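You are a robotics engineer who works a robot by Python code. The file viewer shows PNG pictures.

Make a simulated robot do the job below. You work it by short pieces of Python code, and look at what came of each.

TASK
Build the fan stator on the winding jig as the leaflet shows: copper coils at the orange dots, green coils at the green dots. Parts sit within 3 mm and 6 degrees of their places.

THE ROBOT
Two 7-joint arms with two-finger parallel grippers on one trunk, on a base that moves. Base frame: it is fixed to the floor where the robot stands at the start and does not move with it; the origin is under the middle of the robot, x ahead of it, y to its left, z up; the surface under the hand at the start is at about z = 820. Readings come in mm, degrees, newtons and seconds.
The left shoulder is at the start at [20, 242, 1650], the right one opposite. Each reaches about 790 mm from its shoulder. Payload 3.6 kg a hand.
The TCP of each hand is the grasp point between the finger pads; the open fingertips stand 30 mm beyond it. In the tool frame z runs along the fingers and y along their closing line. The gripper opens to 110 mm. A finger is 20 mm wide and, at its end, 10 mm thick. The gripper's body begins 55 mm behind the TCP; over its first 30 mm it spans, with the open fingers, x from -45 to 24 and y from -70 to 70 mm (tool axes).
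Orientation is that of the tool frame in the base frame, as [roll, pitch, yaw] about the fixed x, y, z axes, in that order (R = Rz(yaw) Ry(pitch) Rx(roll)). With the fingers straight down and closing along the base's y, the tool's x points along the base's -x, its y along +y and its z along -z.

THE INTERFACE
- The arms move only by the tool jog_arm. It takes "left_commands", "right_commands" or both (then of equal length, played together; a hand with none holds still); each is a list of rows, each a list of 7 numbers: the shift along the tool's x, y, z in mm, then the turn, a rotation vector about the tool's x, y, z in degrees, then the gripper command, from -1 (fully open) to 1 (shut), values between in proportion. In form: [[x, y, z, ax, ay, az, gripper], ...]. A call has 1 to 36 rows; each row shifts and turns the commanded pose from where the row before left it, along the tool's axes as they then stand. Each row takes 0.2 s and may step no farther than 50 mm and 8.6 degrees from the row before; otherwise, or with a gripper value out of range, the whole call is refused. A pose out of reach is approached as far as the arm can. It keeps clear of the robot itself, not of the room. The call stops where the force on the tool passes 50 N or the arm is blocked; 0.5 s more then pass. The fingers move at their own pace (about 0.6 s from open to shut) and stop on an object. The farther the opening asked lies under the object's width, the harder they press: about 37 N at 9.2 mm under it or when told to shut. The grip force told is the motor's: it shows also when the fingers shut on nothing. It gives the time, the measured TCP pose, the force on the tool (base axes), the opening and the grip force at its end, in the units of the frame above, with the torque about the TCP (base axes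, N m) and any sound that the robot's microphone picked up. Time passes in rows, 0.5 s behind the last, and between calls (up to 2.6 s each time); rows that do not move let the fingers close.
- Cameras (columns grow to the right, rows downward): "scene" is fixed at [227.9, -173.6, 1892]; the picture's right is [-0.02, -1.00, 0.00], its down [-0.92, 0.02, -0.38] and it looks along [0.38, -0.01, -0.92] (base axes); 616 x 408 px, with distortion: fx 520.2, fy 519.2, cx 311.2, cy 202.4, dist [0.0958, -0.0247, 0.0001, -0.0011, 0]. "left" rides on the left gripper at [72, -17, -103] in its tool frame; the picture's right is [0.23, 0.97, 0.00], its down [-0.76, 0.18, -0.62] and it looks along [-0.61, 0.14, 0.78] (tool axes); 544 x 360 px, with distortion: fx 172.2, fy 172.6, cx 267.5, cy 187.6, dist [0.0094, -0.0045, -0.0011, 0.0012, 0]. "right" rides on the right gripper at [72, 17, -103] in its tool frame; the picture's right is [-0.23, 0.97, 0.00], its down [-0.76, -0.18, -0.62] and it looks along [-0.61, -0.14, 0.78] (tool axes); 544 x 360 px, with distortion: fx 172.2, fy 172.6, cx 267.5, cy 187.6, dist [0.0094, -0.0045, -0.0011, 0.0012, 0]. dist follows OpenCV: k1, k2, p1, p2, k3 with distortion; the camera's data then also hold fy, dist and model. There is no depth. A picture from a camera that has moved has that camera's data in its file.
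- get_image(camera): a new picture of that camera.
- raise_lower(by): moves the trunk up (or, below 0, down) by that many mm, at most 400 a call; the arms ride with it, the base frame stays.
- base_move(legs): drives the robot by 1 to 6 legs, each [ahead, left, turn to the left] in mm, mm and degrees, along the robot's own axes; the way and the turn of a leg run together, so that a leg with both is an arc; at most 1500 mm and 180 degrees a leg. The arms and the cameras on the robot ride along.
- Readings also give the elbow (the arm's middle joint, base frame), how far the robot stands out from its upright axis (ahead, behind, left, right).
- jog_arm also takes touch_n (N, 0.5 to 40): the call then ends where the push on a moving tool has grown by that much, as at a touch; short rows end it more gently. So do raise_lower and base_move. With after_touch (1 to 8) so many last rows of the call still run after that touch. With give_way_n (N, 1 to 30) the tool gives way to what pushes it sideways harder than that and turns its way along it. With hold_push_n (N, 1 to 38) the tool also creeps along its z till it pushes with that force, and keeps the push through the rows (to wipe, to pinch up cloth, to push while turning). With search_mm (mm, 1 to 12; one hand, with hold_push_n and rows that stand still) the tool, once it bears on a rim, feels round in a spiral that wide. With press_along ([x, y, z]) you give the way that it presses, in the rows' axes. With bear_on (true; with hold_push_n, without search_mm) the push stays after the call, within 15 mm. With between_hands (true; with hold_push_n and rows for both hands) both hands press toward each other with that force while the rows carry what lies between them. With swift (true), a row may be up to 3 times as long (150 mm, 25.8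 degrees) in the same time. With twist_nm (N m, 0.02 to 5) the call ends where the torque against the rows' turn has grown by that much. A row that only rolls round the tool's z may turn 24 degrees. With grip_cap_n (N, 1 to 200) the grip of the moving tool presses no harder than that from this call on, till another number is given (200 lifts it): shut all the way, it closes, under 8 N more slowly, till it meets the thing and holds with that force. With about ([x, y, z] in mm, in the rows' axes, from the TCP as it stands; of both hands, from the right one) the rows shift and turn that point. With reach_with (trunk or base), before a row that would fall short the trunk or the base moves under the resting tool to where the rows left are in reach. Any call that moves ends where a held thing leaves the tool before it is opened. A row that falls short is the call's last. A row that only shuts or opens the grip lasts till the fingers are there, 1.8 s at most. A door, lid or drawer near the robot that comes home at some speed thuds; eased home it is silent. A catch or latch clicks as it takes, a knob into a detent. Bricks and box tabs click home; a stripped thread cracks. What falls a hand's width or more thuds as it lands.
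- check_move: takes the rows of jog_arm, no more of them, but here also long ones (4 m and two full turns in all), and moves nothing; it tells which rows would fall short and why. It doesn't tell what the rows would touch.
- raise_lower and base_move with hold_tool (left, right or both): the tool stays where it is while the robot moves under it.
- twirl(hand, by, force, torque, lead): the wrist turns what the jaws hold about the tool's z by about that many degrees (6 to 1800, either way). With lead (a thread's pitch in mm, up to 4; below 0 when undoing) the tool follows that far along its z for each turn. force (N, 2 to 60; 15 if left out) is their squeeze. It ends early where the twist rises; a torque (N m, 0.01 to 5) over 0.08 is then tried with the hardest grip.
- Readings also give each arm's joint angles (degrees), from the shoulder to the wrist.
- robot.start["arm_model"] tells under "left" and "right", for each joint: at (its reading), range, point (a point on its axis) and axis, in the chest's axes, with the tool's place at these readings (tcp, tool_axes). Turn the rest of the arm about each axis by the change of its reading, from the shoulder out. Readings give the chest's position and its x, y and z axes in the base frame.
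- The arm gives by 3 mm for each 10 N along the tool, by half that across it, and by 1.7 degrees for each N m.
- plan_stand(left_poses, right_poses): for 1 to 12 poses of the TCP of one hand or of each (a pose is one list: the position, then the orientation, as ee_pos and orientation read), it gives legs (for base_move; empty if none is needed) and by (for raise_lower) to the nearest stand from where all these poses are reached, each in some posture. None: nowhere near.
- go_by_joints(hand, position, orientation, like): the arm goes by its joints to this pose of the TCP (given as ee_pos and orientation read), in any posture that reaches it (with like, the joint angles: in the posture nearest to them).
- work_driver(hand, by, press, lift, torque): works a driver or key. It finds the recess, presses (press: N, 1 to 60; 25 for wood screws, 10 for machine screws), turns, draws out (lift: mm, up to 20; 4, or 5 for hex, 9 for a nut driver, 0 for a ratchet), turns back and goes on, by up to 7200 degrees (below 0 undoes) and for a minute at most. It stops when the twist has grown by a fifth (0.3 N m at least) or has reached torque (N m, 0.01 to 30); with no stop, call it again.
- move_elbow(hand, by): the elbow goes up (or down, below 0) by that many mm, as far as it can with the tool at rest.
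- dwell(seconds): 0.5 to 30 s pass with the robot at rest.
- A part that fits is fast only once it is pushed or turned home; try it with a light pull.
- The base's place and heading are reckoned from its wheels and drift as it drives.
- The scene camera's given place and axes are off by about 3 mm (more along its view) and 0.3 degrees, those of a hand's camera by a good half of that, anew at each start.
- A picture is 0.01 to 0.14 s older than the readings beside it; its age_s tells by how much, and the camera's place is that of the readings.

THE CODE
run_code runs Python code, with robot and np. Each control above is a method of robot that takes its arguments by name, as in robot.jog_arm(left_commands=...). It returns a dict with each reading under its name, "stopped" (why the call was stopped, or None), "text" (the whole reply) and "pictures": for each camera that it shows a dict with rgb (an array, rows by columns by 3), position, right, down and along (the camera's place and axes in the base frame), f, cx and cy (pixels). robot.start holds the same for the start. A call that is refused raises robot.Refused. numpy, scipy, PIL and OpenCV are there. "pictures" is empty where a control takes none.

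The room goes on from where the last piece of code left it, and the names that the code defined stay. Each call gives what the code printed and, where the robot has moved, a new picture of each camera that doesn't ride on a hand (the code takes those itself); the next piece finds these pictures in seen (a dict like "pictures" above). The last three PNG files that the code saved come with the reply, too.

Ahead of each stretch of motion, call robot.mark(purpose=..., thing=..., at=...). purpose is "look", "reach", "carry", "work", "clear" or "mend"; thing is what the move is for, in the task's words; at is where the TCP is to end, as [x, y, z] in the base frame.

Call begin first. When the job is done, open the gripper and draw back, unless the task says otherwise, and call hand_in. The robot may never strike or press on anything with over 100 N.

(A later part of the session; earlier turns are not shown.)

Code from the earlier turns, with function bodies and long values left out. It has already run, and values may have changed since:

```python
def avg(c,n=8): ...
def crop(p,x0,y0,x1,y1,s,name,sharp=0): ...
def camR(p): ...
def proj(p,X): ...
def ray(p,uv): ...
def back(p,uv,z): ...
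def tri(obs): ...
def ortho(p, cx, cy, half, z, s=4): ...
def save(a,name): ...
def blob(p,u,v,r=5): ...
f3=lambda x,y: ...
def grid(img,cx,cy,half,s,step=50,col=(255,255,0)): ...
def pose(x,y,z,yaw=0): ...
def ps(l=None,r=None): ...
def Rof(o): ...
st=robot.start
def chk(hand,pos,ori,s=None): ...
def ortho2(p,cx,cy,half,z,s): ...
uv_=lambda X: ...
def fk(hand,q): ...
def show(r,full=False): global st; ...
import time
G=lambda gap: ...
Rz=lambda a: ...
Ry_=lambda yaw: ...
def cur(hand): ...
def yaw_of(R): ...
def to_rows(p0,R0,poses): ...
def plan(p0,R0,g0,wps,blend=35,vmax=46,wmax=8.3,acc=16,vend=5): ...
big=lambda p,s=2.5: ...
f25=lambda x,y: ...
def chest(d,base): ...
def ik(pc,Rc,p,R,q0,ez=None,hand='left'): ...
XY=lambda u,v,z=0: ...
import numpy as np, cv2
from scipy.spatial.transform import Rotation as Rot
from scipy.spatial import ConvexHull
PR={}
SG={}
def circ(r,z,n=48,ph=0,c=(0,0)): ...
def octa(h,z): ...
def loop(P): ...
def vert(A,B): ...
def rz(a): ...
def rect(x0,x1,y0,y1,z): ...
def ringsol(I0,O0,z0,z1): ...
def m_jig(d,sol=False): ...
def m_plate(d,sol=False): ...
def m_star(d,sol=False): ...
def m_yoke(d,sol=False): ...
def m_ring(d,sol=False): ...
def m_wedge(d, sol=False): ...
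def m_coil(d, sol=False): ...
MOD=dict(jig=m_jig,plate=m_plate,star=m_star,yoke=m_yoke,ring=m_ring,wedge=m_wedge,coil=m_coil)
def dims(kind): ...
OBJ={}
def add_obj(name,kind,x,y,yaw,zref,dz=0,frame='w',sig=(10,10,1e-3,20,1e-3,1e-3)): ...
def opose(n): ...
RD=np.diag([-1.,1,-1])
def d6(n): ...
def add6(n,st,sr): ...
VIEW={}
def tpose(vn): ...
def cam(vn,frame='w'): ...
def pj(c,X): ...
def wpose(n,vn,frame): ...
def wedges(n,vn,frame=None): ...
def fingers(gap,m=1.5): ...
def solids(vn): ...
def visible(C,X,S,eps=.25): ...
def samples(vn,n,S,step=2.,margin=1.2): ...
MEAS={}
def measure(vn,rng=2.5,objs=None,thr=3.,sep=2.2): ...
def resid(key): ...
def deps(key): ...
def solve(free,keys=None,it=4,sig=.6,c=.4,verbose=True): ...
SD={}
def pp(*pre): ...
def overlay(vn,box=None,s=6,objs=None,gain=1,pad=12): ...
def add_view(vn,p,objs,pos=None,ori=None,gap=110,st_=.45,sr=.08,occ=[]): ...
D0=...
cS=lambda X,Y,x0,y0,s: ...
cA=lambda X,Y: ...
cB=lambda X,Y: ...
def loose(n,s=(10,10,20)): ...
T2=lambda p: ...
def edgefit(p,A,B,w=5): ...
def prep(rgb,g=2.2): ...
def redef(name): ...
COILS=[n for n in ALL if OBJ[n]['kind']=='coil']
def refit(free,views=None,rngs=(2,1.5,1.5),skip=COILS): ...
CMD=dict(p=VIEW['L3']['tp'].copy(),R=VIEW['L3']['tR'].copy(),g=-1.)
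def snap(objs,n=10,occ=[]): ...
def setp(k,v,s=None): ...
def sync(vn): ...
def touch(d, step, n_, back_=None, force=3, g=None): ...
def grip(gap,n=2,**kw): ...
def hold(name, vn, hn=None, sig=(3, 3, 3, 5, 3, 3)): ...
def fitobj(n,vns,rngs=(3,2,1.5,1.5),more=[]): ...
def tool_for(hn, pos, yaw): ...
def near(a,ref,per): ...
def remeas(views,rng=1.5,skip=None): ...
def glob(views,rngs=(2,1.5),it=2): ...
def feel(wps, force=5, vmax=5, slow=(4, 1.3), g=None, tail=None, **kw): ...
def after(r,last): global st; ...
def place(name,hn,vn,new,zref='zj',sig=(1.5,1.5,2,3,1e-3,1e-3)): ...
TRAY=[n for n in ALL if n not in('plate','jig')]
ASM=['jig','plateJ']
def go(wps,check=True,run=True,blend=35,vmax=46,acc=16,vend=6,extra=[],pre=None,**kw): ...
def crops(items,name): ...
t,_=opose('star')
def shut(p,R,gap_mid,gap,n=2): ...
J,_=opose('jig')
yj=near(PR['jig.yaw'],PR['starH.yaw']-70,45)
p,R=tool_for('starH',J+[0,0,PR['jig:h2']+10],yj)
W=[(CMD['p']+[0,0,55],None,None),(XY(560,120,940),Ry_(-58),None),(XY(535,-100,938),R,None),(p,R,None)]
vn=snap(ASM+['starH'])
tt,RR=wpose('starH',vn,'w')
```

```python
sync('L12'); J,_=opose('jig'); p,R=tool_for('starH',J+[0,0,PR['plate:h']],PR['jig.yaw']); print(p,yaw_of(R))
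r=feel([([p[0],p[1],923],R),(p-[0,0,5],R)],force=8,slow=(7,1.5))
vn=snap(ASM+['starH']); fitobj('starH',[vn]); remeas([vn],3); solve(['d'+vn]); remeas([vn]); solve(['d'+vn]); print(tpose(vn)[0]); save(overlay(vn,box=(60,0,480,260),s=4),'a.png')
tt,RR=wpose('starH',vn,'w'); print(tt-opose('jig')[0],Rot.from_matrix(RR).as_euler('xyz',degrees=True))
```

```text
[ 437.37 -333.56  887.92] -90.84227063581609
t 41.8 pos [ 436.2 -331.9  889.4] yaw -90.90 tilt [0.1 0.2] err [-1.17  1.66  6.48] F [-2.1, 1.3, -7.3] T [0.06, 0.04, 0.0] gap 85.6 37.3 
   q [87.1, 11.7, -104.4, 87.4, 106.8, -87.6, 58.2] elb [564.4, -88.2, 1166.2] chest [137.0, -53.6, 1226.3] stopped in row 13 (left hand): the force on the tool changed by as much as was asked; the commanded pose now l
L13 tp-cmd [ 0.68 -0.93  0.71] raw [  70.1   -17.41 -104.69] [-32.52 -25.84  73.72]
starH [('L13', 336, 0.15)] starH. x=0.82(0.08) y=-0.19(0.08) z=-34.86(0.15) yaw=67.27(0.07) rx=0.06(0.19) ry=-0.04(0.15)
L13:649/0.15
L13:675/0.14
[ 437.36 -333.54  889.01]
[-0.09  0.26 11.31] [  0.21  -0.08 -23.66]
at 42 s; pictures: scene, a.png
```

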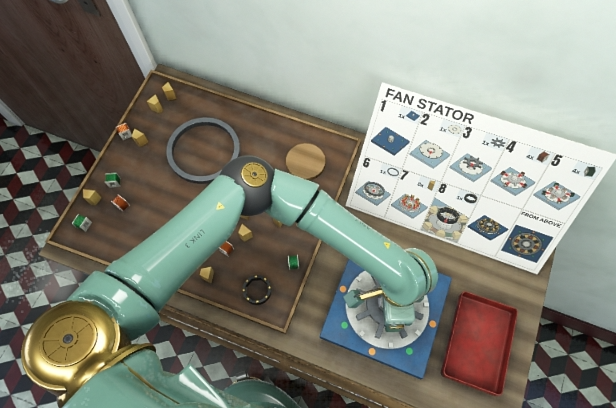

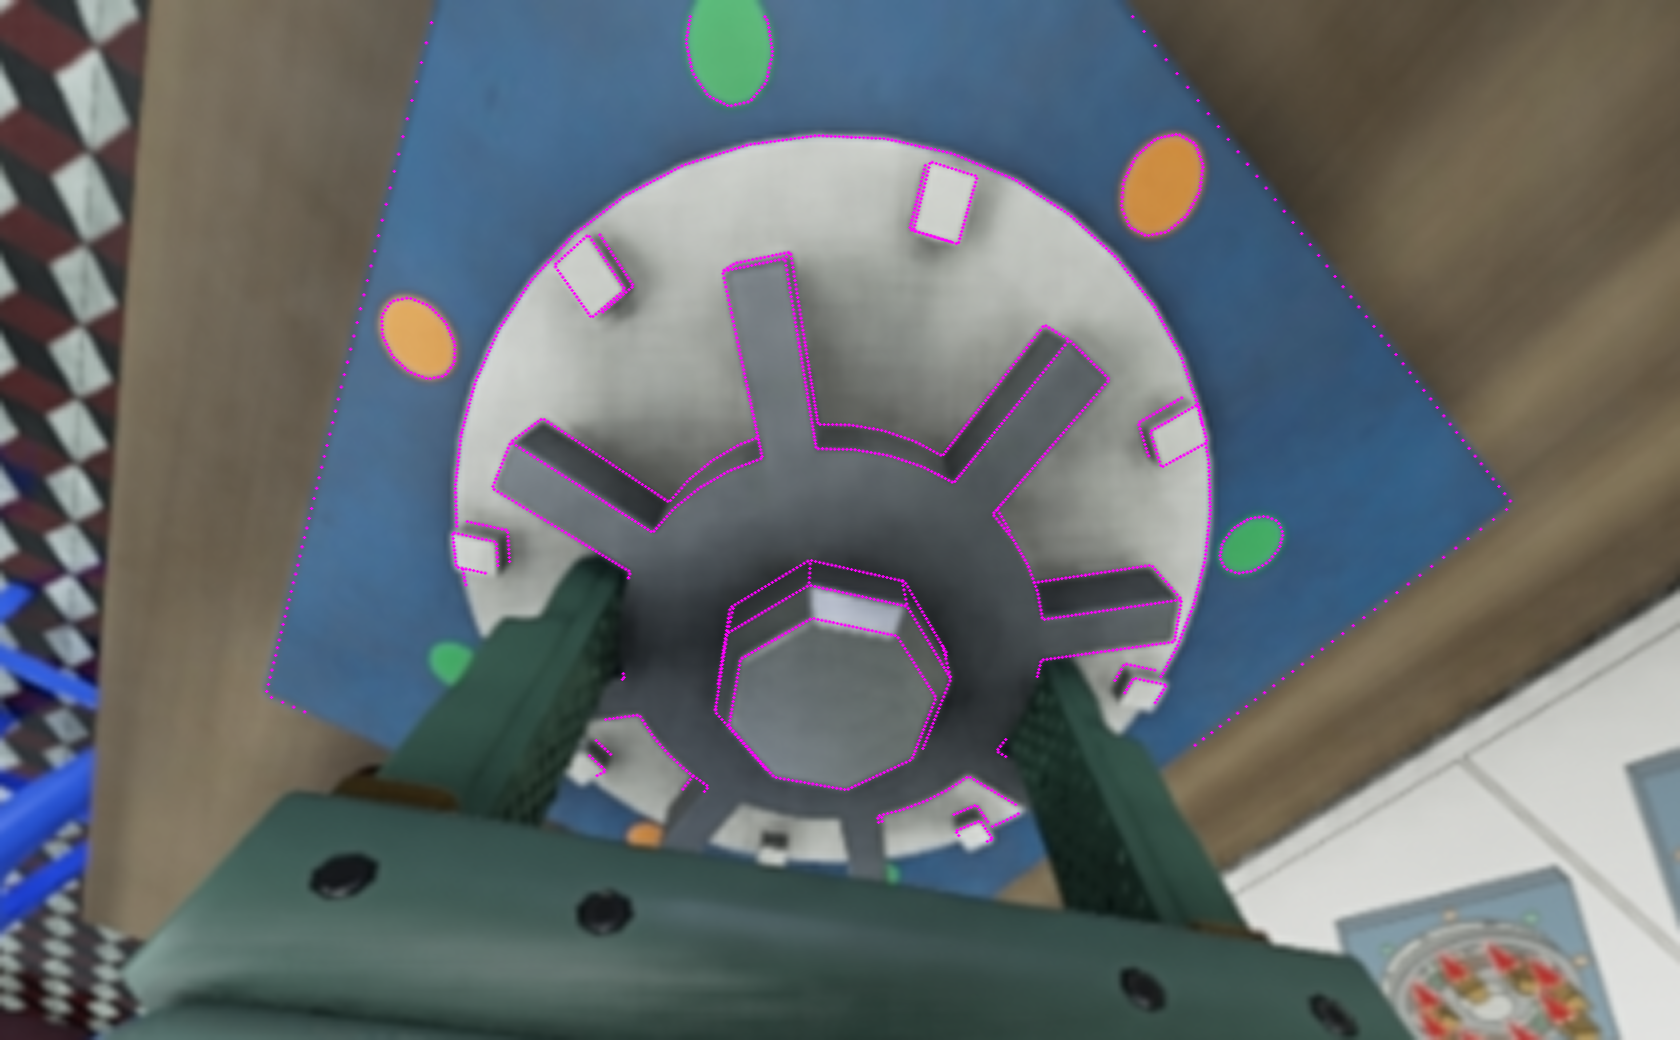

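```python
def m_coil(d,sol=False):
    l=d['l']/2;w=d['w'];h=d['h'];t=d['t'];i=d['i'];c=2.2
    yz=lambda x,w,z0,z1: np.array([[x,-w,z0],[x,w,z0],[x,w,z1],[x,-w,z1]],float)
    if sol:
        a=w-i; prof=[(-a+c,i),(a-c,i),(a,i+c),(a,h-i-c),(a-c,h-i),(-a+c,h-i),(-a,h-i-c),(-a,i+c)]
        return [np.r_[yz(l,w,0,h),yz(l-t,w,0,h)],np.r_[yz(-l,w,0,h),yz(-l+t,w,0,h)],np.array([[x,y,z] for x in(-l+.5,l-.5) for y,z in prof])]
    return np.concatenate([loop(yz(l,w,0,h)),loop(yz(-l,w,0,h)),loop(yz(l-t,w,0,h)),loop(yz(-l+t,w,0,h)),loop(yz(l,d['bw'],h/2-d['bh'],h/2+d['bh'])),loop(yz(-l,d['bw'],h/2-d['bh'],h/2+d['bh']))])
MOD['coil']=m_coil
for k,v,s in(('l',22,2),('w',11.5,2),('h',29,2),('t',1.5,.5),('i',.8,.5),('bw',6,1e-3),('bh',9.5,1e-3)): setp('coil:'+k,v,s)
def m_wedge(d,sol=False):
    l=d['l']/2; T=np.array([[-l,-d['a'],d['h']],[l,-d['b'],d['h']],[l,d['b'],d['h']],[-l,d['a'],d['h']]]); M=T*[1,1,0]+[0,0,d['hm']]
    B=np.array([[-l+d['e0'],-d['a0'],0],[l-d['e1'],-d['b0'],0],[l-d['e1'],d['b0'],0],[-l+d['e0'],d['a0'],0]])
    if sol: return [np.r_[T,M,B]]
    return np.concatenate([loop(T),loop(B),vert(M,T),vert(B,M)])
MOD['wedge']=m_wedge
for k,v,s in(('hm',20,6),('e0',1,2),('e1',1,2),('a0',5,2),('b0',11,2)): setp('wedge:'+k,v,s)
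def planes(P):
    eq=ConvexHull(P).equations; _,i=np.unique(eq.round(3),axis=0,return_index=True); return eq[np.sort(i)]
def osolids(n,vn,frame):
    t,R=wpose(n,vn,frame); k=OBJ[n]['kind']; out=[]
    for P in MOD[k](dims(k),True):
        eq=planes(P); out.append((eq,np.c_[eq[:,:3]@R.T,eq[:,3]-eq[:,:3]@R.T@t],P@R.T+t))
    return out
def cast(C,U,sols,lab0=0,depth=None,lab=None):
    if depth is None: depth=np.full(len(U),1e9); lab=np.zeros(len(U),int)
    for si,(el,eq,P) in enumerate(sols):
        c=P.mean(0); r=np.linalg.norm(P-c,axis=1).max(); tc=U@(c-C); idx=np.where((c-C)@(c-C)-tc*tc<r*r)[0]
        if not len(idx): continue
        den=U[idx]@eq[:,:3].T; num=-(eq[:,:3]@C+eq[:,3]); t=num/np.where(den==0,1e-12,den)
        tin=np.where(den<0,t,-1e9); f=tin.argmax(1); t0=tin[np.arange(len(f)),f]; t1=np.where(den>0,t,1e9).min(1)
        h=(t0<t1)&(t0>0)&(t0<depth[idx]); depth[idx[h]]=t0[h]
        code=(np.round(el[:,:3]*2.2).astype(int)+2)@[25,5,1]+1
        lab[idx[h]]=lab0+(si*200 if len(sols)<=3 else 0)+code[f[h]]
    return depth,lab
class RB:
    def __init__(s,vn,n,ss=4,pad=3):
        s.vn,s.n,s.ss=vn,n,ss; v=VIEW[vn]; s.fr=OBJ[n]['frame']; c=cam(vn,s.fr); s.C=c['position']; so=osolids(n,vn,s.fr)
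        A=np.concatenate([x[2] for x in so]); uv=pj(c,A); H,W=c['rgb'].shape[:2]; s.ok=False
        if ((A-s.C)@c['along']).min()<20: return
        x0,y0=np.maximum(np.floor(uv.min(0)).astype(int)-pad-2,0); x1,y1=np.minimum(np.ceil(uv.max(0)).astype(int)+pad+3,[W,H])
        if x1-x0<8 or y1-y0<8: return
        s.box=(x0,y0,x1,y1); s.h,s.w=y1-y0,x1-x0
        ys,xs=np.mgrid[:s.h*ss,:s.w*ss]; jx=((ys%ss)+.5)/ss-.5; jy=-(((xs%ss)+.5)/ss-.5)
        q=np.c_[((xs+.5+jx)/ss-.5+x0).ravel(),((ys+.5+jy)/ss-.5+y0).ravel()]; s.U=ray(c,q)
        s.d0=np.full(len(s.U),1e9); s.l0=np.zeros(len(s.U),int)
        for j,o in enumerate(v['objs']+v['occ']):
            if o!=n: cast(s.C,s.U,osolids(o,vn,s.fr),1000*(j+1),s.d0,s.l0)
        d,lab=cast(s.C,s.U,so,0,s.d0.copy(),s.l0.copy()); own=(lab>0)&(lab<1000); bad=np.zeros(len(s.U),bool)
        if v['kind']!='scene':
            tp,tR=tpose(vn); F=[P if s.fr=='t' else P@(tR@RD).T+tp for P in fingers(v['gap'],.9)]
            df,_=cast(s.C,s.U,[(planes(P),planes(P),P) for P in F]); bad=df<np.minimum(d,1e8)
        if OBJ[n]['kind']=='coil':
            t,R=wpose(n,vn,s.fr); X=(s.C+s.U*d[:,None]-t)@R; dd=dims('coil'); bad|=own&(abs(X[:,1])<dd['bw']+.3)&(abs(X[:,2]-dd['h']/2)<dd['bh']+.3)
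        dn=lambda m:cv2.resize(m.reshape(s.h*ss,-1).astype(np.float32),(s.w,s.h),interpolation=cv2.INTER_AREA); s.dn=dn
        s.m=(cv2.dilate((dn(own)>.3).astype(np.uint8),cv2.getStructuringElement(cv2.MORPH_ELLIPSE,(2*pad+1,2*pad+1)))>0)&(dn(bad)<.2)
        if (dn(own)*s.m).sum()<25: return
        s.ok=True; g=(v['p']['rgb'][y0:y1,x0:x1][s.m]/255).astype(float); s.y=g**2.2; s.wt=1/(2.2*(g.mean(1)*.7+.15)**1.2)*255
        yy,xx=np.nonzero(s.m); s.dx=(xx-xx.mean())/max(s.w,s.h);s.dy=(yy-yy.mean())/max(s.w,s.h); s.sg=.25 if v['kind']=='scene' else .58
    def res(s,img=False):
        d,lab=cast(s.C,s.U,osolids(s.n,s.vn,s.fr),0,s.d0.copy(),s.l0.copy()); cols=[];reg=[]
        for l in np.unique(lab):
            c=cv2.GaussianBlur(s.dn(lab==l),(5,5),s.sg)[s.m].astype(float); n=c.sum()
            if n<.05: continue
            dx=s.dx-(c*s.dx).sum()/n;dy=s.dy-(c*s.dy).sum()/n; cols+=[c,c*dx,c*dy]; reg+=[.5,6,6]
            if l==0 or n>150: cols+=[c*dx*dx,c*dx*dy,c*dy*dy]; reg+=[3,3,3]
        A=np.array(cols).T*s.wt[:,None]; y=s.y*s.wt[:,None]; x=np.linalg.solve(A.T@A+np.diag(np.array(reg,float)**2*9),A.T@y)
        if img:
            o=np.zeros((s.h,s.w,3)); o[s.m]=np.clip(np.array(cols).T@x,0,1)**(1/2.2)*255; return o
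        return ((A@x-y)*[.55,.7,.35]).ravel()
def rfit(pairs,free,it=6,verbose=True,reb=2,c=14):
    free=[k for k in PR if any(k.startswith(f) for f in free) and SG[k][1]>2e-3]; ix={k:i for i,k in enumerate(free)}
    for j in range(it):
        if j%reb==0: B=[b for b in (RB(vn,n) for vn,n in pairs) if b.ok]
        A=np.diag([1/SG[k][1]**2 for k in free]); g=np.array([(SG[k][0]-PR[k])/SG[k][1]**2 for k in free]); info=[]
        for b in B:
            r=b.res(); ds=[k for k in free if k.startswith((b.n+'.',OBJ[b.n]['kind']+':'))]; J=[]
            sc=np.linalg.norm(wpose(b.n,b.vn,b.fr)[0]-b.C)/cam(b.vn)['f']
            for k in ds:
                h=sc*(.7 if k.split('.')[-1] in('yaw','rx','ry') else .2); x=PR[k]; PR[k]=x+h; r1=b.res(); PR[k]=x-h; J.append((r1-b.res())/2/h); PR[k]=x
            J=np.array(J).T; w=1/(1+(r/c)**2)/(12.**2)*(.3 if VIEW[b.vn]['kind']=='scene' else 1); I=[ix[k] for k in ds]
            A[np.ix_(I,I)]+=J.T@(J*w[:,None]); g[I]-=J.T@(w*r); info.append('%s/%s:%.1f'%(b.vn,b.n,r.std()))
        dx=np.linalg.solve(A,g)
        for k,x in zip(free,dx): PR[k]+=np.clip(x*1.3,-1.5,1.5) if not k.endswith('yaw') else np.clip(1.3*x,-4,4)
        if np.abs(dx).max()<.03: break
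    SD.update(dict(zip(free,np.sqrt(np.diag(np.linalg.inv(A))))))
    if verbose: print(' '.join(info),'last step %.2f'%np.abs(dx).max())
    return B
def tiles(pairs,name,size=300,gain=1.3):
    ims=[]
    for vn,n in pairs:
        b=RB(vn,n)
        if not b.ok: continue
        s=max(int(size/max(b.w,b.h)),2); a=overlay(vn,b.box,s,[n],gain); a=a[:size,:size]; a=np.pad(a,((0,size-a.shape[0]),(0,size-a.shape[1]),(0,0))).copy(); cv2.putText(a,vn+' '+n,(3,14),0,.5,(255,255,0),1); ims.append(a)
    k=max(1500//size,1); k=min(k,len(ims)); ims+=[ims[0]*0]*(-len(ims)%k); save(np.vstack([np.hstack(ims[i:i+k]) for i in range(0,len(ims),k)]),name)
t0=time.time()
CP=[('L9','g2'),('L9','g1'),('L9','c2'),('L10','c2'),('L10','g1'),('L9','c4'),('L9','g4'),('L3','g4'),('L3','c4'),('L3','c3'),('L2','g4'),('L2','c4'),('L1','g3')]+[('S1',n) for n in COILS]
for n in COILS: loose(n,(6,6,12))
rfit(CP,[n+'.' for n in COILS],it=5); print(time.time()-t0)
rfit(CP,[n+'.' for n in COILS]+['coil:'],it=5); pp('coil:',*[n+'.' for n in COILS]); print(time.time()-t0); tiles(CP,'a.png')
```

```text
L9/g2:4.4 L9/g1:3.4 L9/c2:3.2 L10/c2:3.3 L10/g1:4.8 L9/c4:5.5 L3/g4:4.8 L3/c4:4.4 L3/c3:4.1 L2/g4:4.7 L2/c4:2.7 S1/c1:7.9 S1/c2:6.6 S1/c3:7.9 S1/c4:6.8 S1/g1:4.4 S1/g2:5.5 S1/g3:6.0 S1/g4:7.5 last step 0.54
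16.310205459594727
L9/g2:2.0 L9/g1:2.4 L9/c2:2.2 L10/c2:2.3 L10/g1:3.3 L9/c4:2.2 L3/g4:2.1 L3/c4:3.1 L3/c3:4.1 L2/g4:3.3 L2/c4:1.6 S1/c1:7.7 S1/c2:5.2 S1/c3:7.1 S1/c4:4.0 S1/g1:4.0 S1/g2:4.3 S1/g3:3.4 S1/g4:4.1 last step 0.60
coil: l=20.44(0.05) w=11.87(0.03) h=29.88(0.05) t=1.58(0.04) i=0.68(0.04)
c1. x=859.30(0.22) y=229.80(0.20) yaw=24.17(0.92)
c2. x=681.42(0.07) y=220.80(0.05) yaw=-39.33(0.18)
c3. x=702.35(0.11) y=-37.99(0.08) yaw=16.88(0.40)
c4. x=571.23(0.06) y=-6.93(0.07) yaw=-35.94(0.21)
g1. x=736.98(0.08) y=243.14(0.05) yaw=4.67(0.22)
g2. x=639.12(0.05) y=295.90(0.05) yaw=64.73(0.15)
g3. x=632.59(0.32) y=-177.52(0.12) yaw=262.72(0.63)
g4. x=534.13(0.11) y=-147.98(0.04) yaw=-86.12(0.24)
47.32171630859375
at 42 s; pictures: a.png
```

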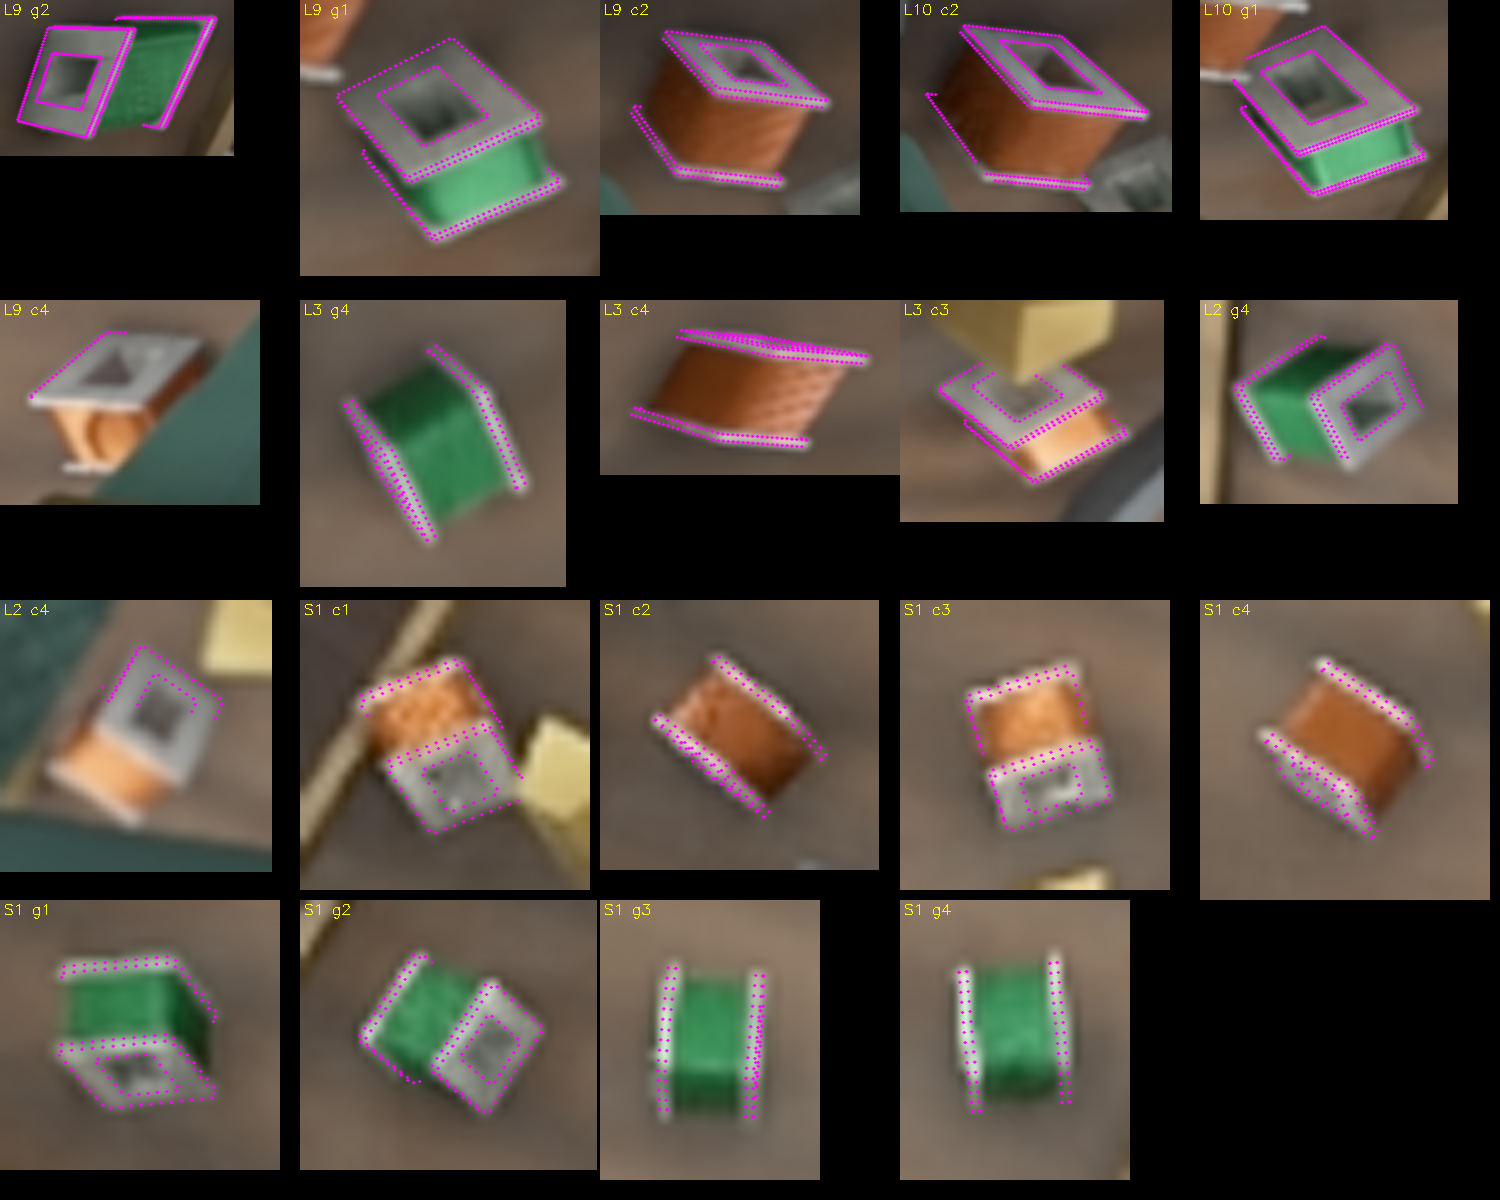

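```python
for vn in VIEW:
    for n in COILS: MEAS.pop((vn,n),None)
place('star','starH','L13','starJ'); setp('starJ.z',PR['plate:h'],.6); ASM.append('starJ'); sync('L13')
DEP=13
def coil_grasp(n,ref):
    t,_=opose(n); return t+[0,0,PR['coil:h']-DEP+30],Ry_(near(PR[n+'.yaw'],ref,180))
pg,Rg=coil_grasp('c4',-40); print(pg,yaw_of(Rg)); p0=CMD['p'].copy()
robot.mark(purpose='reach',thing='copper coil 1 (step 4), after letting go of the star',at=[round(float(x),1) for x in pg])
r=go([(p0+[0,0,50],None,G(97)),(pg+[-10,-25,62],Ry_(yaw_of(Rg)-4),G(52)),(pg+[0,0,35],Rg,G(46)),(pg,Rg,None)],blend=[25,40,12],pre=G(97),vend=4)
if r:
    vn=snap(TRAY+ASM); remeas([vn],3); solve(['d'+vn]); remeas([vn]); solve(['d'+vn]); rfit([(vn,'c4')],['c4.'],it=4); pp('c4.'); print(tpose(vn)[0]-CMD['p'],wpose('c4',vn,'t')[0]); save(overlay(vn,box=(0,0,544,260),s=3),'a.png')
    S2=avg('scene',6); add_view('S2',S2,ASM); save(overlay('S2',s=8),'b.png')
```

```text
[571.23  -6.93 875.08] -35.942022109972314
t 45.1 pos [570.9  -6.8 873.4] yaw -35.70 tilt [ 0.3  -0.09] err [-0.33  0.13 -1.68] F [0.0, -0.4, -0.4] T [0.01, -0.01, -0.02] gap 46.7 0.1 
   q [88.9, 76.9, -117.2, 128.3, 86.6, -76.4, 88.5] elb [599.9, 245.3, 1202.1] chest [136.9, -53.2, 1226.4]
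L14 tp-cmd [-0.72  0.37 -1.09] raw [  72.74  -18.99 -104.52] [-32.55 -25.66  73.84]
L14:527/0.19
L14:534/0.16
L14/c4:2.9 last step 0.14
c4. x=570.95(0.06) y=-7.24(0.05) yaw=-35.83(0.24)
[-0.91 -1.03 -0.9 ] [ -0.09   0.88 -45.98]
at 45 s; pictures: scene, a.png, b.png
```

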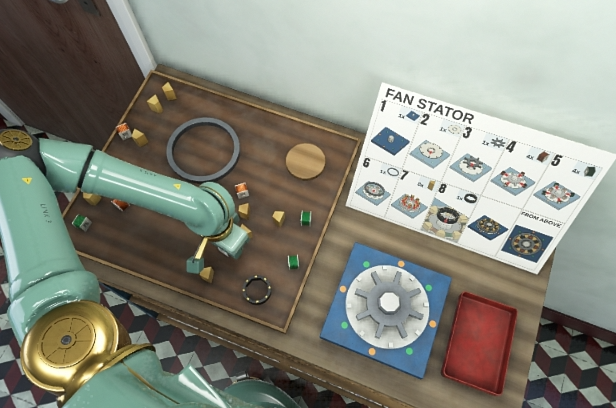

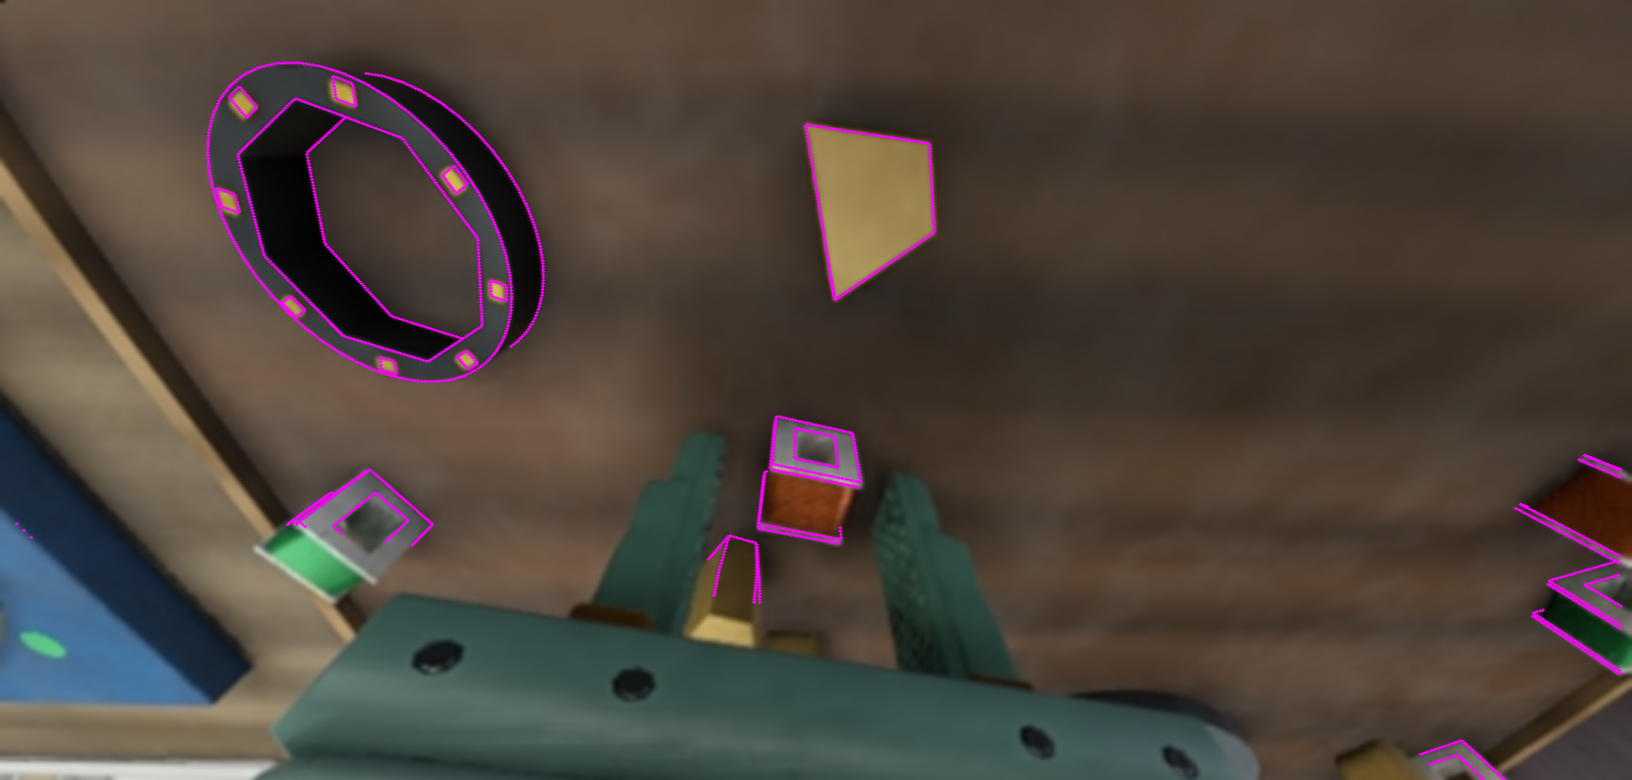

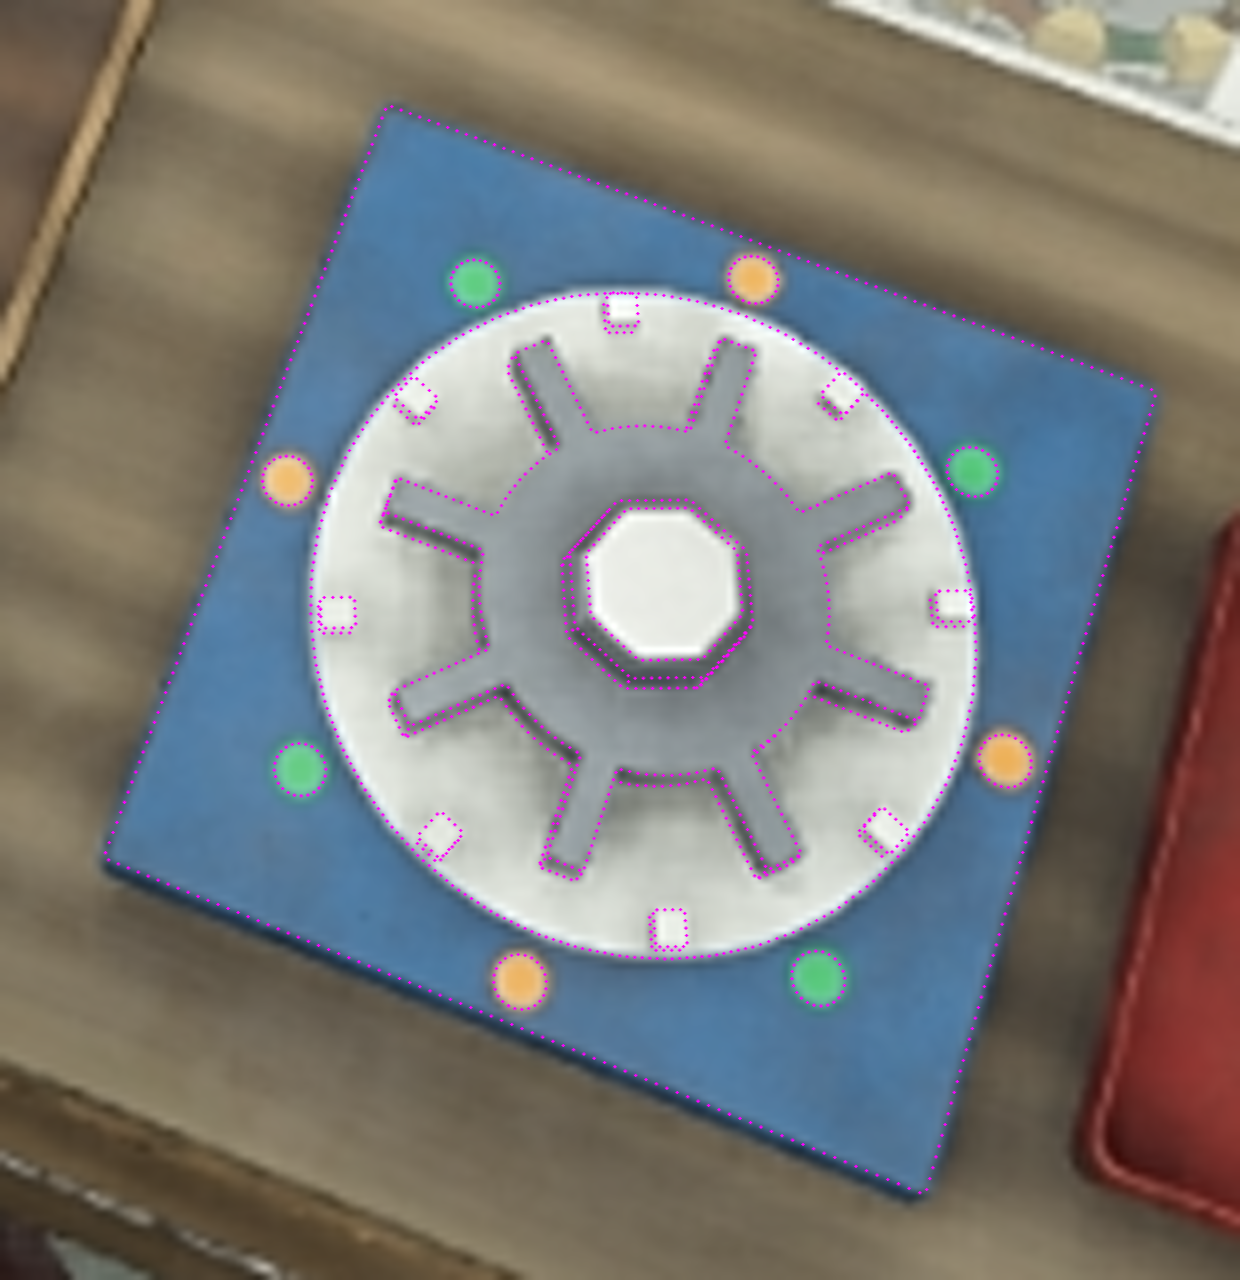

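```python
def shut(p,R,gap_mid,gap):
    pl=[(np.array(p,float),R,G(gap_mid)),(np.array(p,float),R,G(gap))]
    r=robot.jog_arm(left_commands=to_rows(CMD['p'],CMD['R'],pl)); after(r,pl[-1]); return r
def tooth(k,rad,dz=0):
    t,_=opose('starJ'); th=PR['starJ.yaw']+45*k
    return t+rz(th)@[rad,0,PR['star:h']/2-PR['coil:h']/2+dz],th
def held_now(n,hn,sig):
    t,R=opose(n); A=CMD['R']@RD; tt=A.T@(t-CMD['p']); Rr=A.T@R
    add_obj(hn,OBJ[n]['kind'],tt[0],0,near(0,np.degrees(np.arctan2(Rr[1,0],Rr[0,0])),90),None,dz=tt[2],frame='t',sig=sig); TRAY.remove(n); return hn
print(PR['starJ.yaw'])
sync('L14'); pg,Rg=coil_grasp('c4',-40); r=shut([pg[0],pg[1],CMD['p'][2]],Rg,40,17)
hn=held_now('c4','c4H',(1,.3,.7,.7,.7,2))
def pre_pose(hn,k,psi_ref,rad=85,dz=4):
    X,th=tooth(k,rad,dz); psi=near(th,psi_ref,180); return tool_for(hn,X,psi+PR[hn+'.yaw'])
p,R=pre_pose(hn,0,-23); print(p,yaw_of(R))
robot.mark(purpose='carry',thing='copper coil onto the tooth at the far orange dot',at=[round(float(x),1) for x in pre_pose(hn,0,-23,53.4,0)[0]])
if 20<st['left_finger_gap']<26:
    r=go([(CMD['p']+[0,0,58],None,None),([p[0]+5,p[1]+20,940],R,None),(p+[0,0,22],R,None),(p,R,None)],blend=[22,30,8],vend=4)
    vn=snap(ASM+[hn]); remeas([vn],3); solve(['d'+vn]); remeas([vn]); solve(['d'+vn,'starJ.','plateJ.']); rfit([(vn,hn)],[hn+'.'],it=6); pp(hn+'.','starJ.','plateJ.'); print(tpose(vn)[0]-CMD['p'])
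    save(overlay(vn,box=(130,0,410,220),s=6),'a.png'); crops([(VIEW[vn]['p'],(230,100,320,200),12,1.3)],'b.png')
```

```text
-23.65976517093538
t 45.9 pos [570.8  -6.5 874.7] yaw -35.90 tilt [-0.28 -0.04] err [-0.15  0.74  0.52] F [-0.2, 0.3, -0.2] T [-0.01, -0.03, 0.0] gap 22.9 21.6 
   q [89.0, 77.2, -117.1, 128.0, 87.4, -76.1, 87.5] elb [601.3, 248.0, 1201.8] chest [136.5, -52.6, 1227.7]
[ 515.07 -368.4   895.88] -23.65976517093538
t 48.8 pos [ 512.2 -365.3  898.3] yaw -23.50 tilt [-0.26 -0.1 ] err [-2.87  3.1   2.42] F [0.8, -0.3, -1.0] T [-0.03, -0.01, 0.02] gap 22.9 22.1 
   q [89.3, 10.5, -105.9, 70.1, 113.8, -84.7, 106.8] elb [559.2, -94.4, 1177.9] chest [137.2, -51.5, 1227.9]
L15 tp-cmd [-2.79  3.26  1.81] raw [  71.9   -18.38 -102.09] [-32.51 -25.83  73.98]
L15:859/0.49
L12:178/0.07 L13:298/0.08 L15:840/0.18
L15/c4H:4.0 last step 0.23
c4H. x=-0.70(0.25) y=0.57(0.15) z=-46.17(0.29) yaw=0.96(0.36) rx=-0.21(0.35) ry=2.74(0.48)
starJ. x=437.39(0.07) y=-334.55(0.07) z=10.97(0.15) yaw=-23.48(0.06)
plateJ. x=437.70(0.03) y=-334.53(0.02) z=0.17(0.06) yaw=-23.57(0.04)
[-2.72  2.26  0.47]
at 49 s; pictures: scene, a.png, b.png
```

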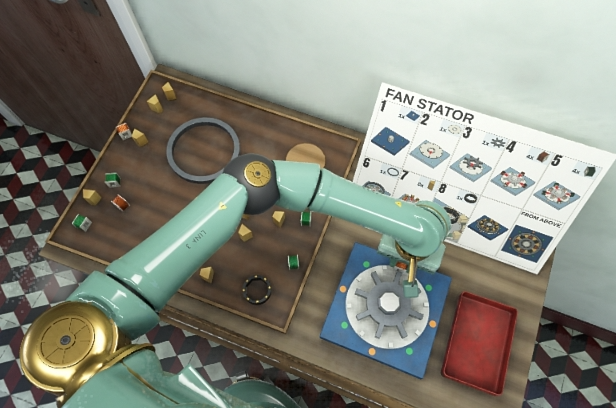

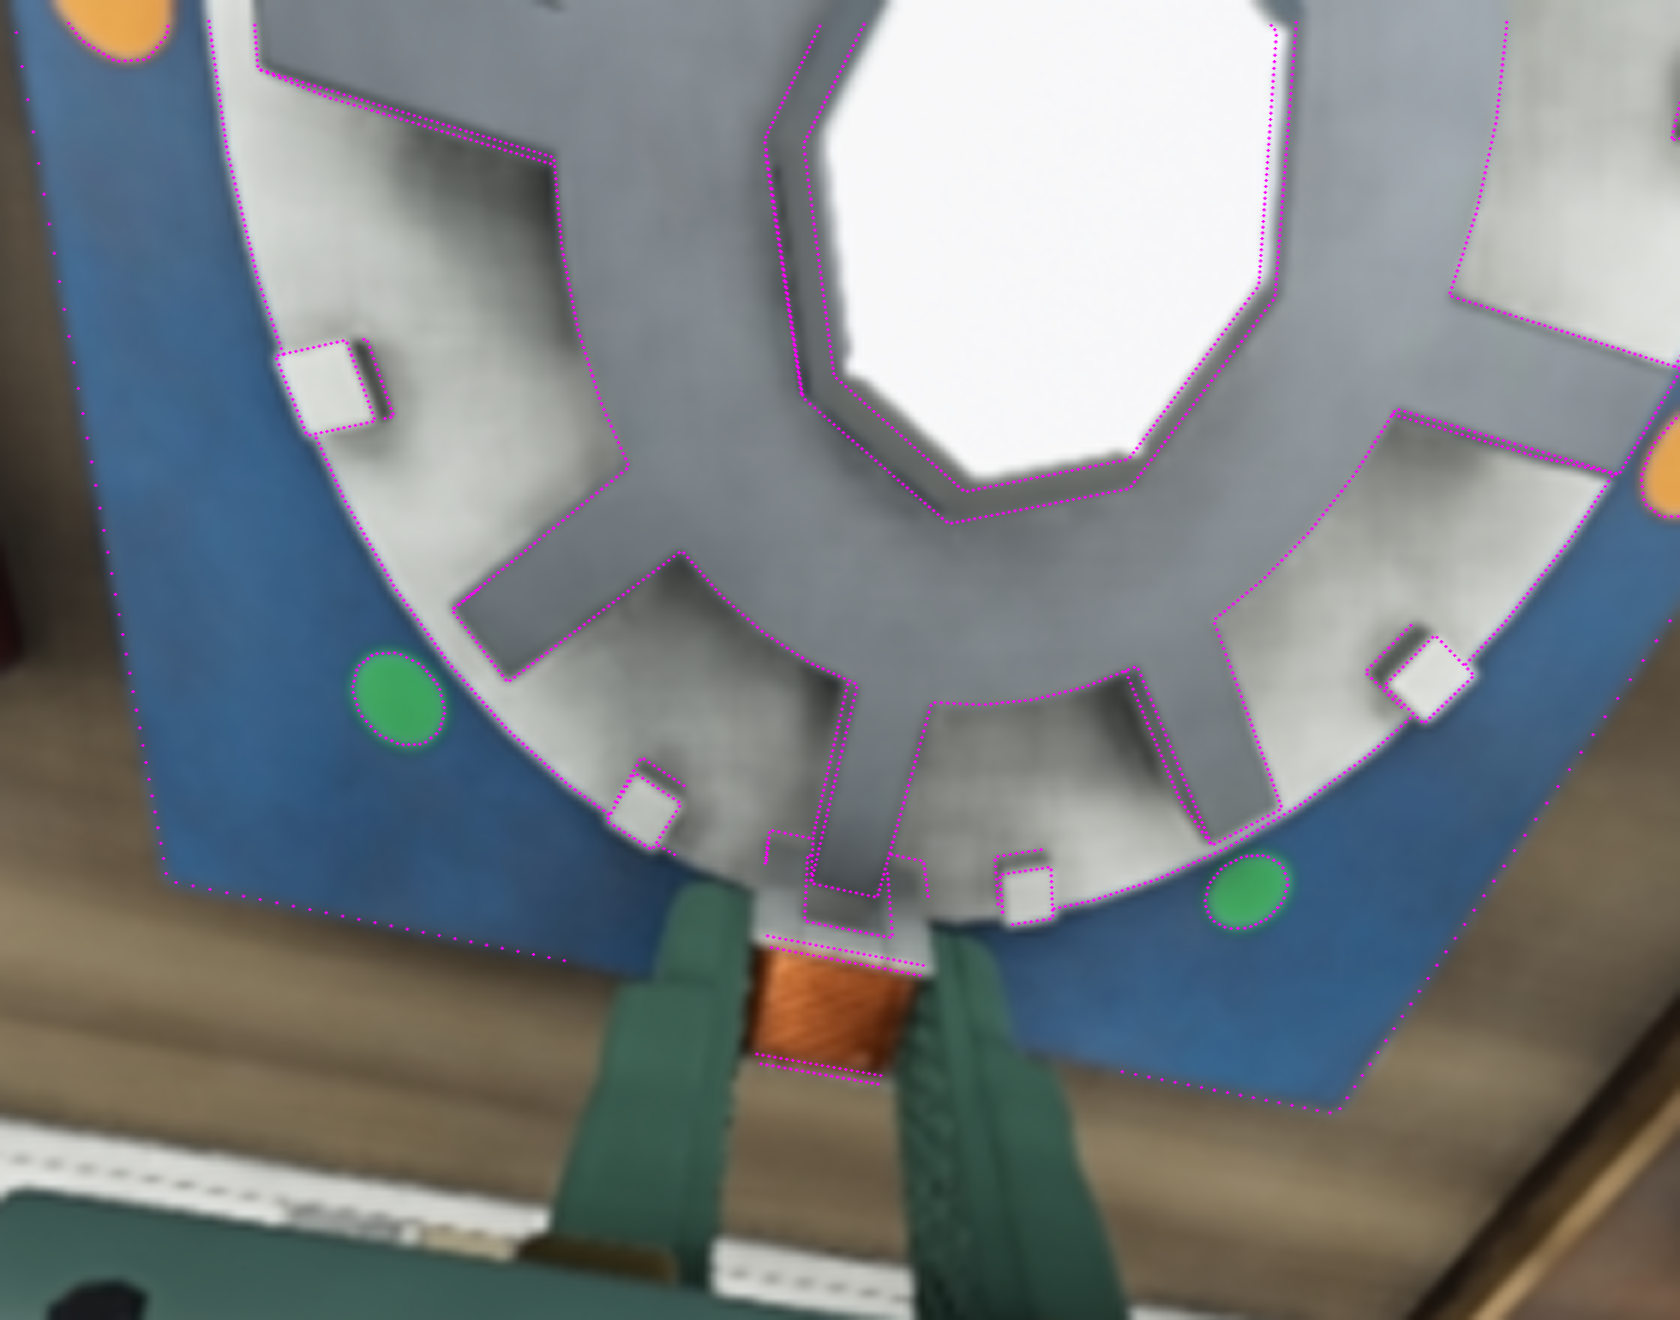

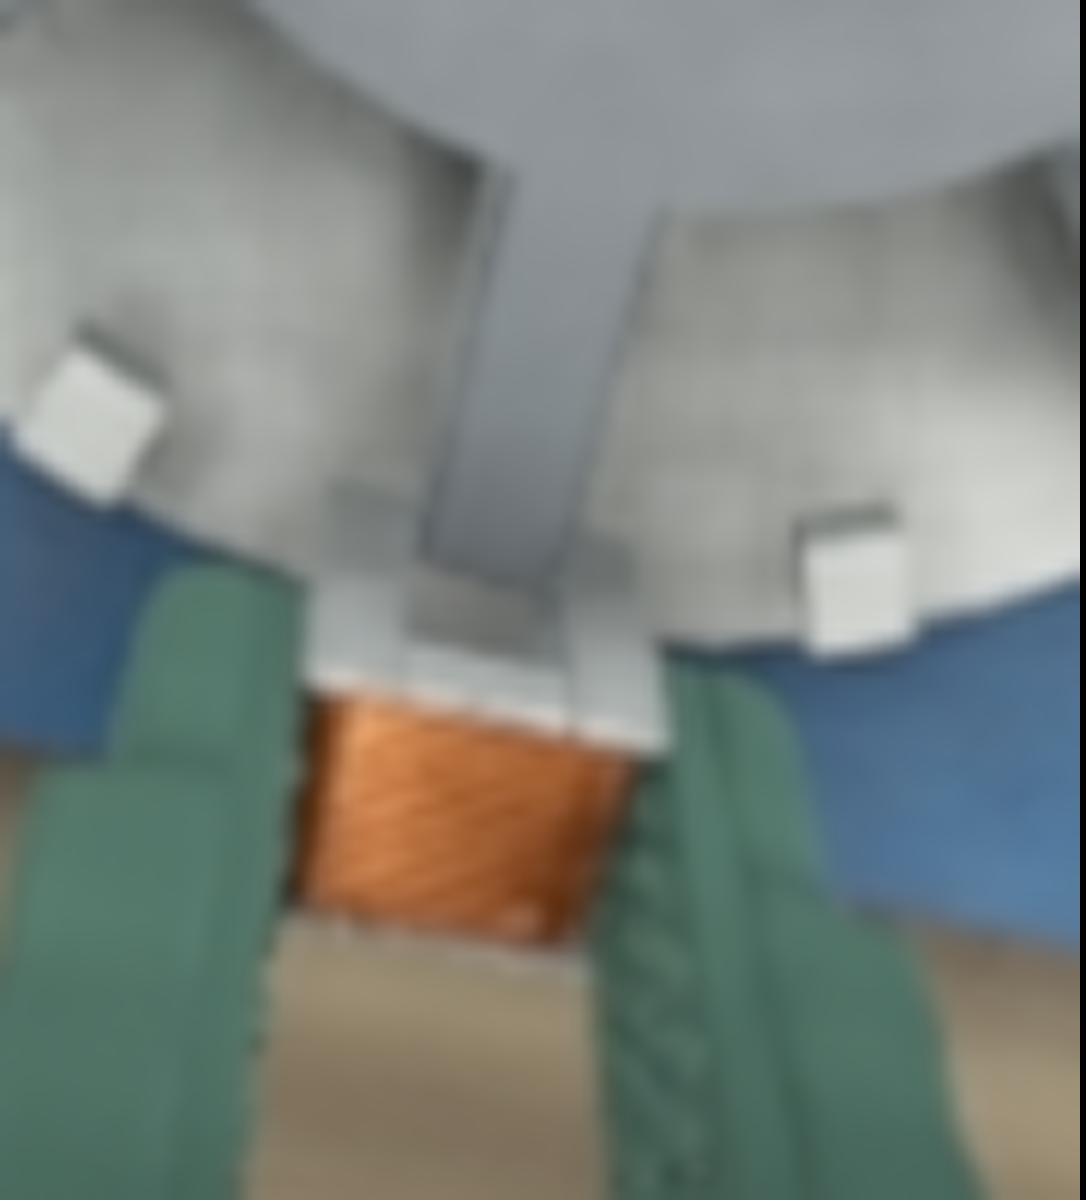

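```python
r=robot.dwell(seconds=0.6); after(r,(CMD['p'],CMD['R'],CMD['g']))
vn=snap(ASM+[hn],n=16); remeas([vn],3); solve(['d'+vn]); remeas([vn]); solve(['d'+vn]); print(tpose(vn)[0]-CMD['p'],tpose(vn)[0]-tpose('L15')[0])
DIM=[k+':' for k in D0]
glob(['L9','L10','L12','L13','L14','L15',vn,'S2'])
pp('jig:','plate:','star:','wedge:','z','HE.','jig.','plateJ.','starJ.'); print(tpose(vn)[0]-CMD['p'],tpose(vn)[0]-tpose('L15')[0])
```

```text
t 49.4 pos [ 512.5 -365.1  898.3] yaw -23.50 tilt [-0.26 -0.1 ] err [-2.57  3.3   2.42] F [0.6, 0.3, -1.0] T [0.01, -0.02, -0.01] gap 22.9 21.5 
   q [89.3, 10.5, -105.9, 70.1, 113.8, -84.7, 106.7] elb [559.2, -94.4, 1177.9] chest [137.2, -51.5, 1227.9]
L16 tp-cmd [-2.45  3.46  1.81] raw [  71.81  -18.34 -102.09] [-32.5  -25.81  73.98]
L16:869/0.41
L16:854/0.17
[-2.32  2.6   0.21] [ 0.4   0.34 -0.26]
S1:1089/0.12 L3:1209/0.13 L0:538/0.18 L1:416/0.17 L2:223/0.15 L4:858/0.11 L5:889/0.10 L6:871/0.10 L7:745/0.11 L8:804/0.14 L9:770/0.12 L10:679/0.15 L11:642/0.14 L12:878/0.12 L13:1020/0.13 L14:533/0.15 L15:917/0.15 L16:908/0.13 S2:555/0.13
jig: a=104.39(0.09) t=20.00(3.00) m=21.74(0.04) h1=36.63(0.15) h2=42.18(0.13) m2=18.04(0.05) R=94.48(0.09) rd=6.55(0.02)
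plate: R=83.29(0.08) t=3.23(0.15) m=22.11(0.04) m0=22.39(0.10) rc=29.10(0.04) h=10.01(0.16) p0=72.55(0.08) p1=81.19(0.09) pw=3.80(0.02) ph=9.85(0.15)
star: w=4.73(0.02) r=43.00(0.06) h=15.86(0.11) R=68.80(0.09) m=22.07(0.04)
wedge: l=18.94(0.06) a=6.21(0.04) b=12.84(0.05) h=41.33(0.11) hm=14.61(1.70) e0=1.38(0.33) e1=1.60(0.38) a0=4.68(0.32) b0=11.05(0.24)
z t=828.00(1.39) j=843.74(1.39)
HE. x=0.99(0.32) rx=0.07(0.03) y=2.00(0.16) ry=0.05(0.03) z=0.59(1.37) rz=0.08(0.04)
jig. x=436.73(0.24) y=-333.55(0.30) yaw=-23.51(0.04)
plateJ. x=437.23(0.24) y=-333.69(0.30) z=-0.00(0.10) yaw=-23.51(0.05)
starJ. x=436.99(0.25) y=-333.87(0.31) z=10.89(0.22) yaw=-23.54(0.06)
[-2.19  3.03  0.79] [ 0.43  0.35 -0.26]
at 49 s; pictures: scene
```

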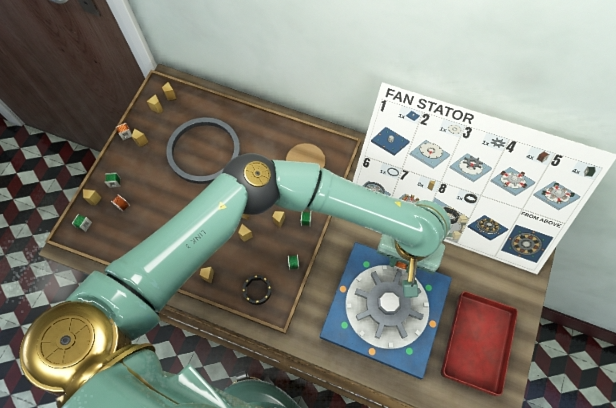

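```python
def zoomov(vn,objs,box,s,lo=0,hi=255):
    a=overlay(vn,box,s,objs); m=(a[...,0]>200)&(a[...,1]<90)&(a[...,2]>200); b=np.clip((a.astype(float)-lo)/(hi-lo)*255,0,255); b[m]=[255,0,255]; return b
box=(248,132,294,186)
a1=zoomov('L16',[hn],box,16,60,220)
keep={k:PR[k] for k in PR if k.startswith(hn+'.')}
for k in keep: PR[k]=SG[k][0]
a0=zoomov('L16',[hn],box,16,60,220); pp(hn+'.')
rfit([('L15',hn),('L16',hn)],[hn+'.'],it=8); pp(hn+'.')
rfit([('L14','c4')],['c4.'],it=4); print(wpose('c4','L14','t')[0])
save(np.hstack([a0,a1]),'a.png')
```

```text
c4H. x=0.00(0.25) y=0.00(0.15) z=-45.98(0.29) yaw=0.00(0.36) rx=0.00(0.35) ry=0.00(0.48)
L15/c4H:3.9 L16/c4H:3.7 last step 0.29
c4H. x=0.17(0.18) y=0.61(0.13) z=-47.52(0.23) yaw=0.91(0.30) rx=-0.32(0.30) ry=1.56(0.32)
L14/c4:2.9 last step 0.11
[ -0.44   0.83 -46.28]
at 49 s; pictures: a.png
```

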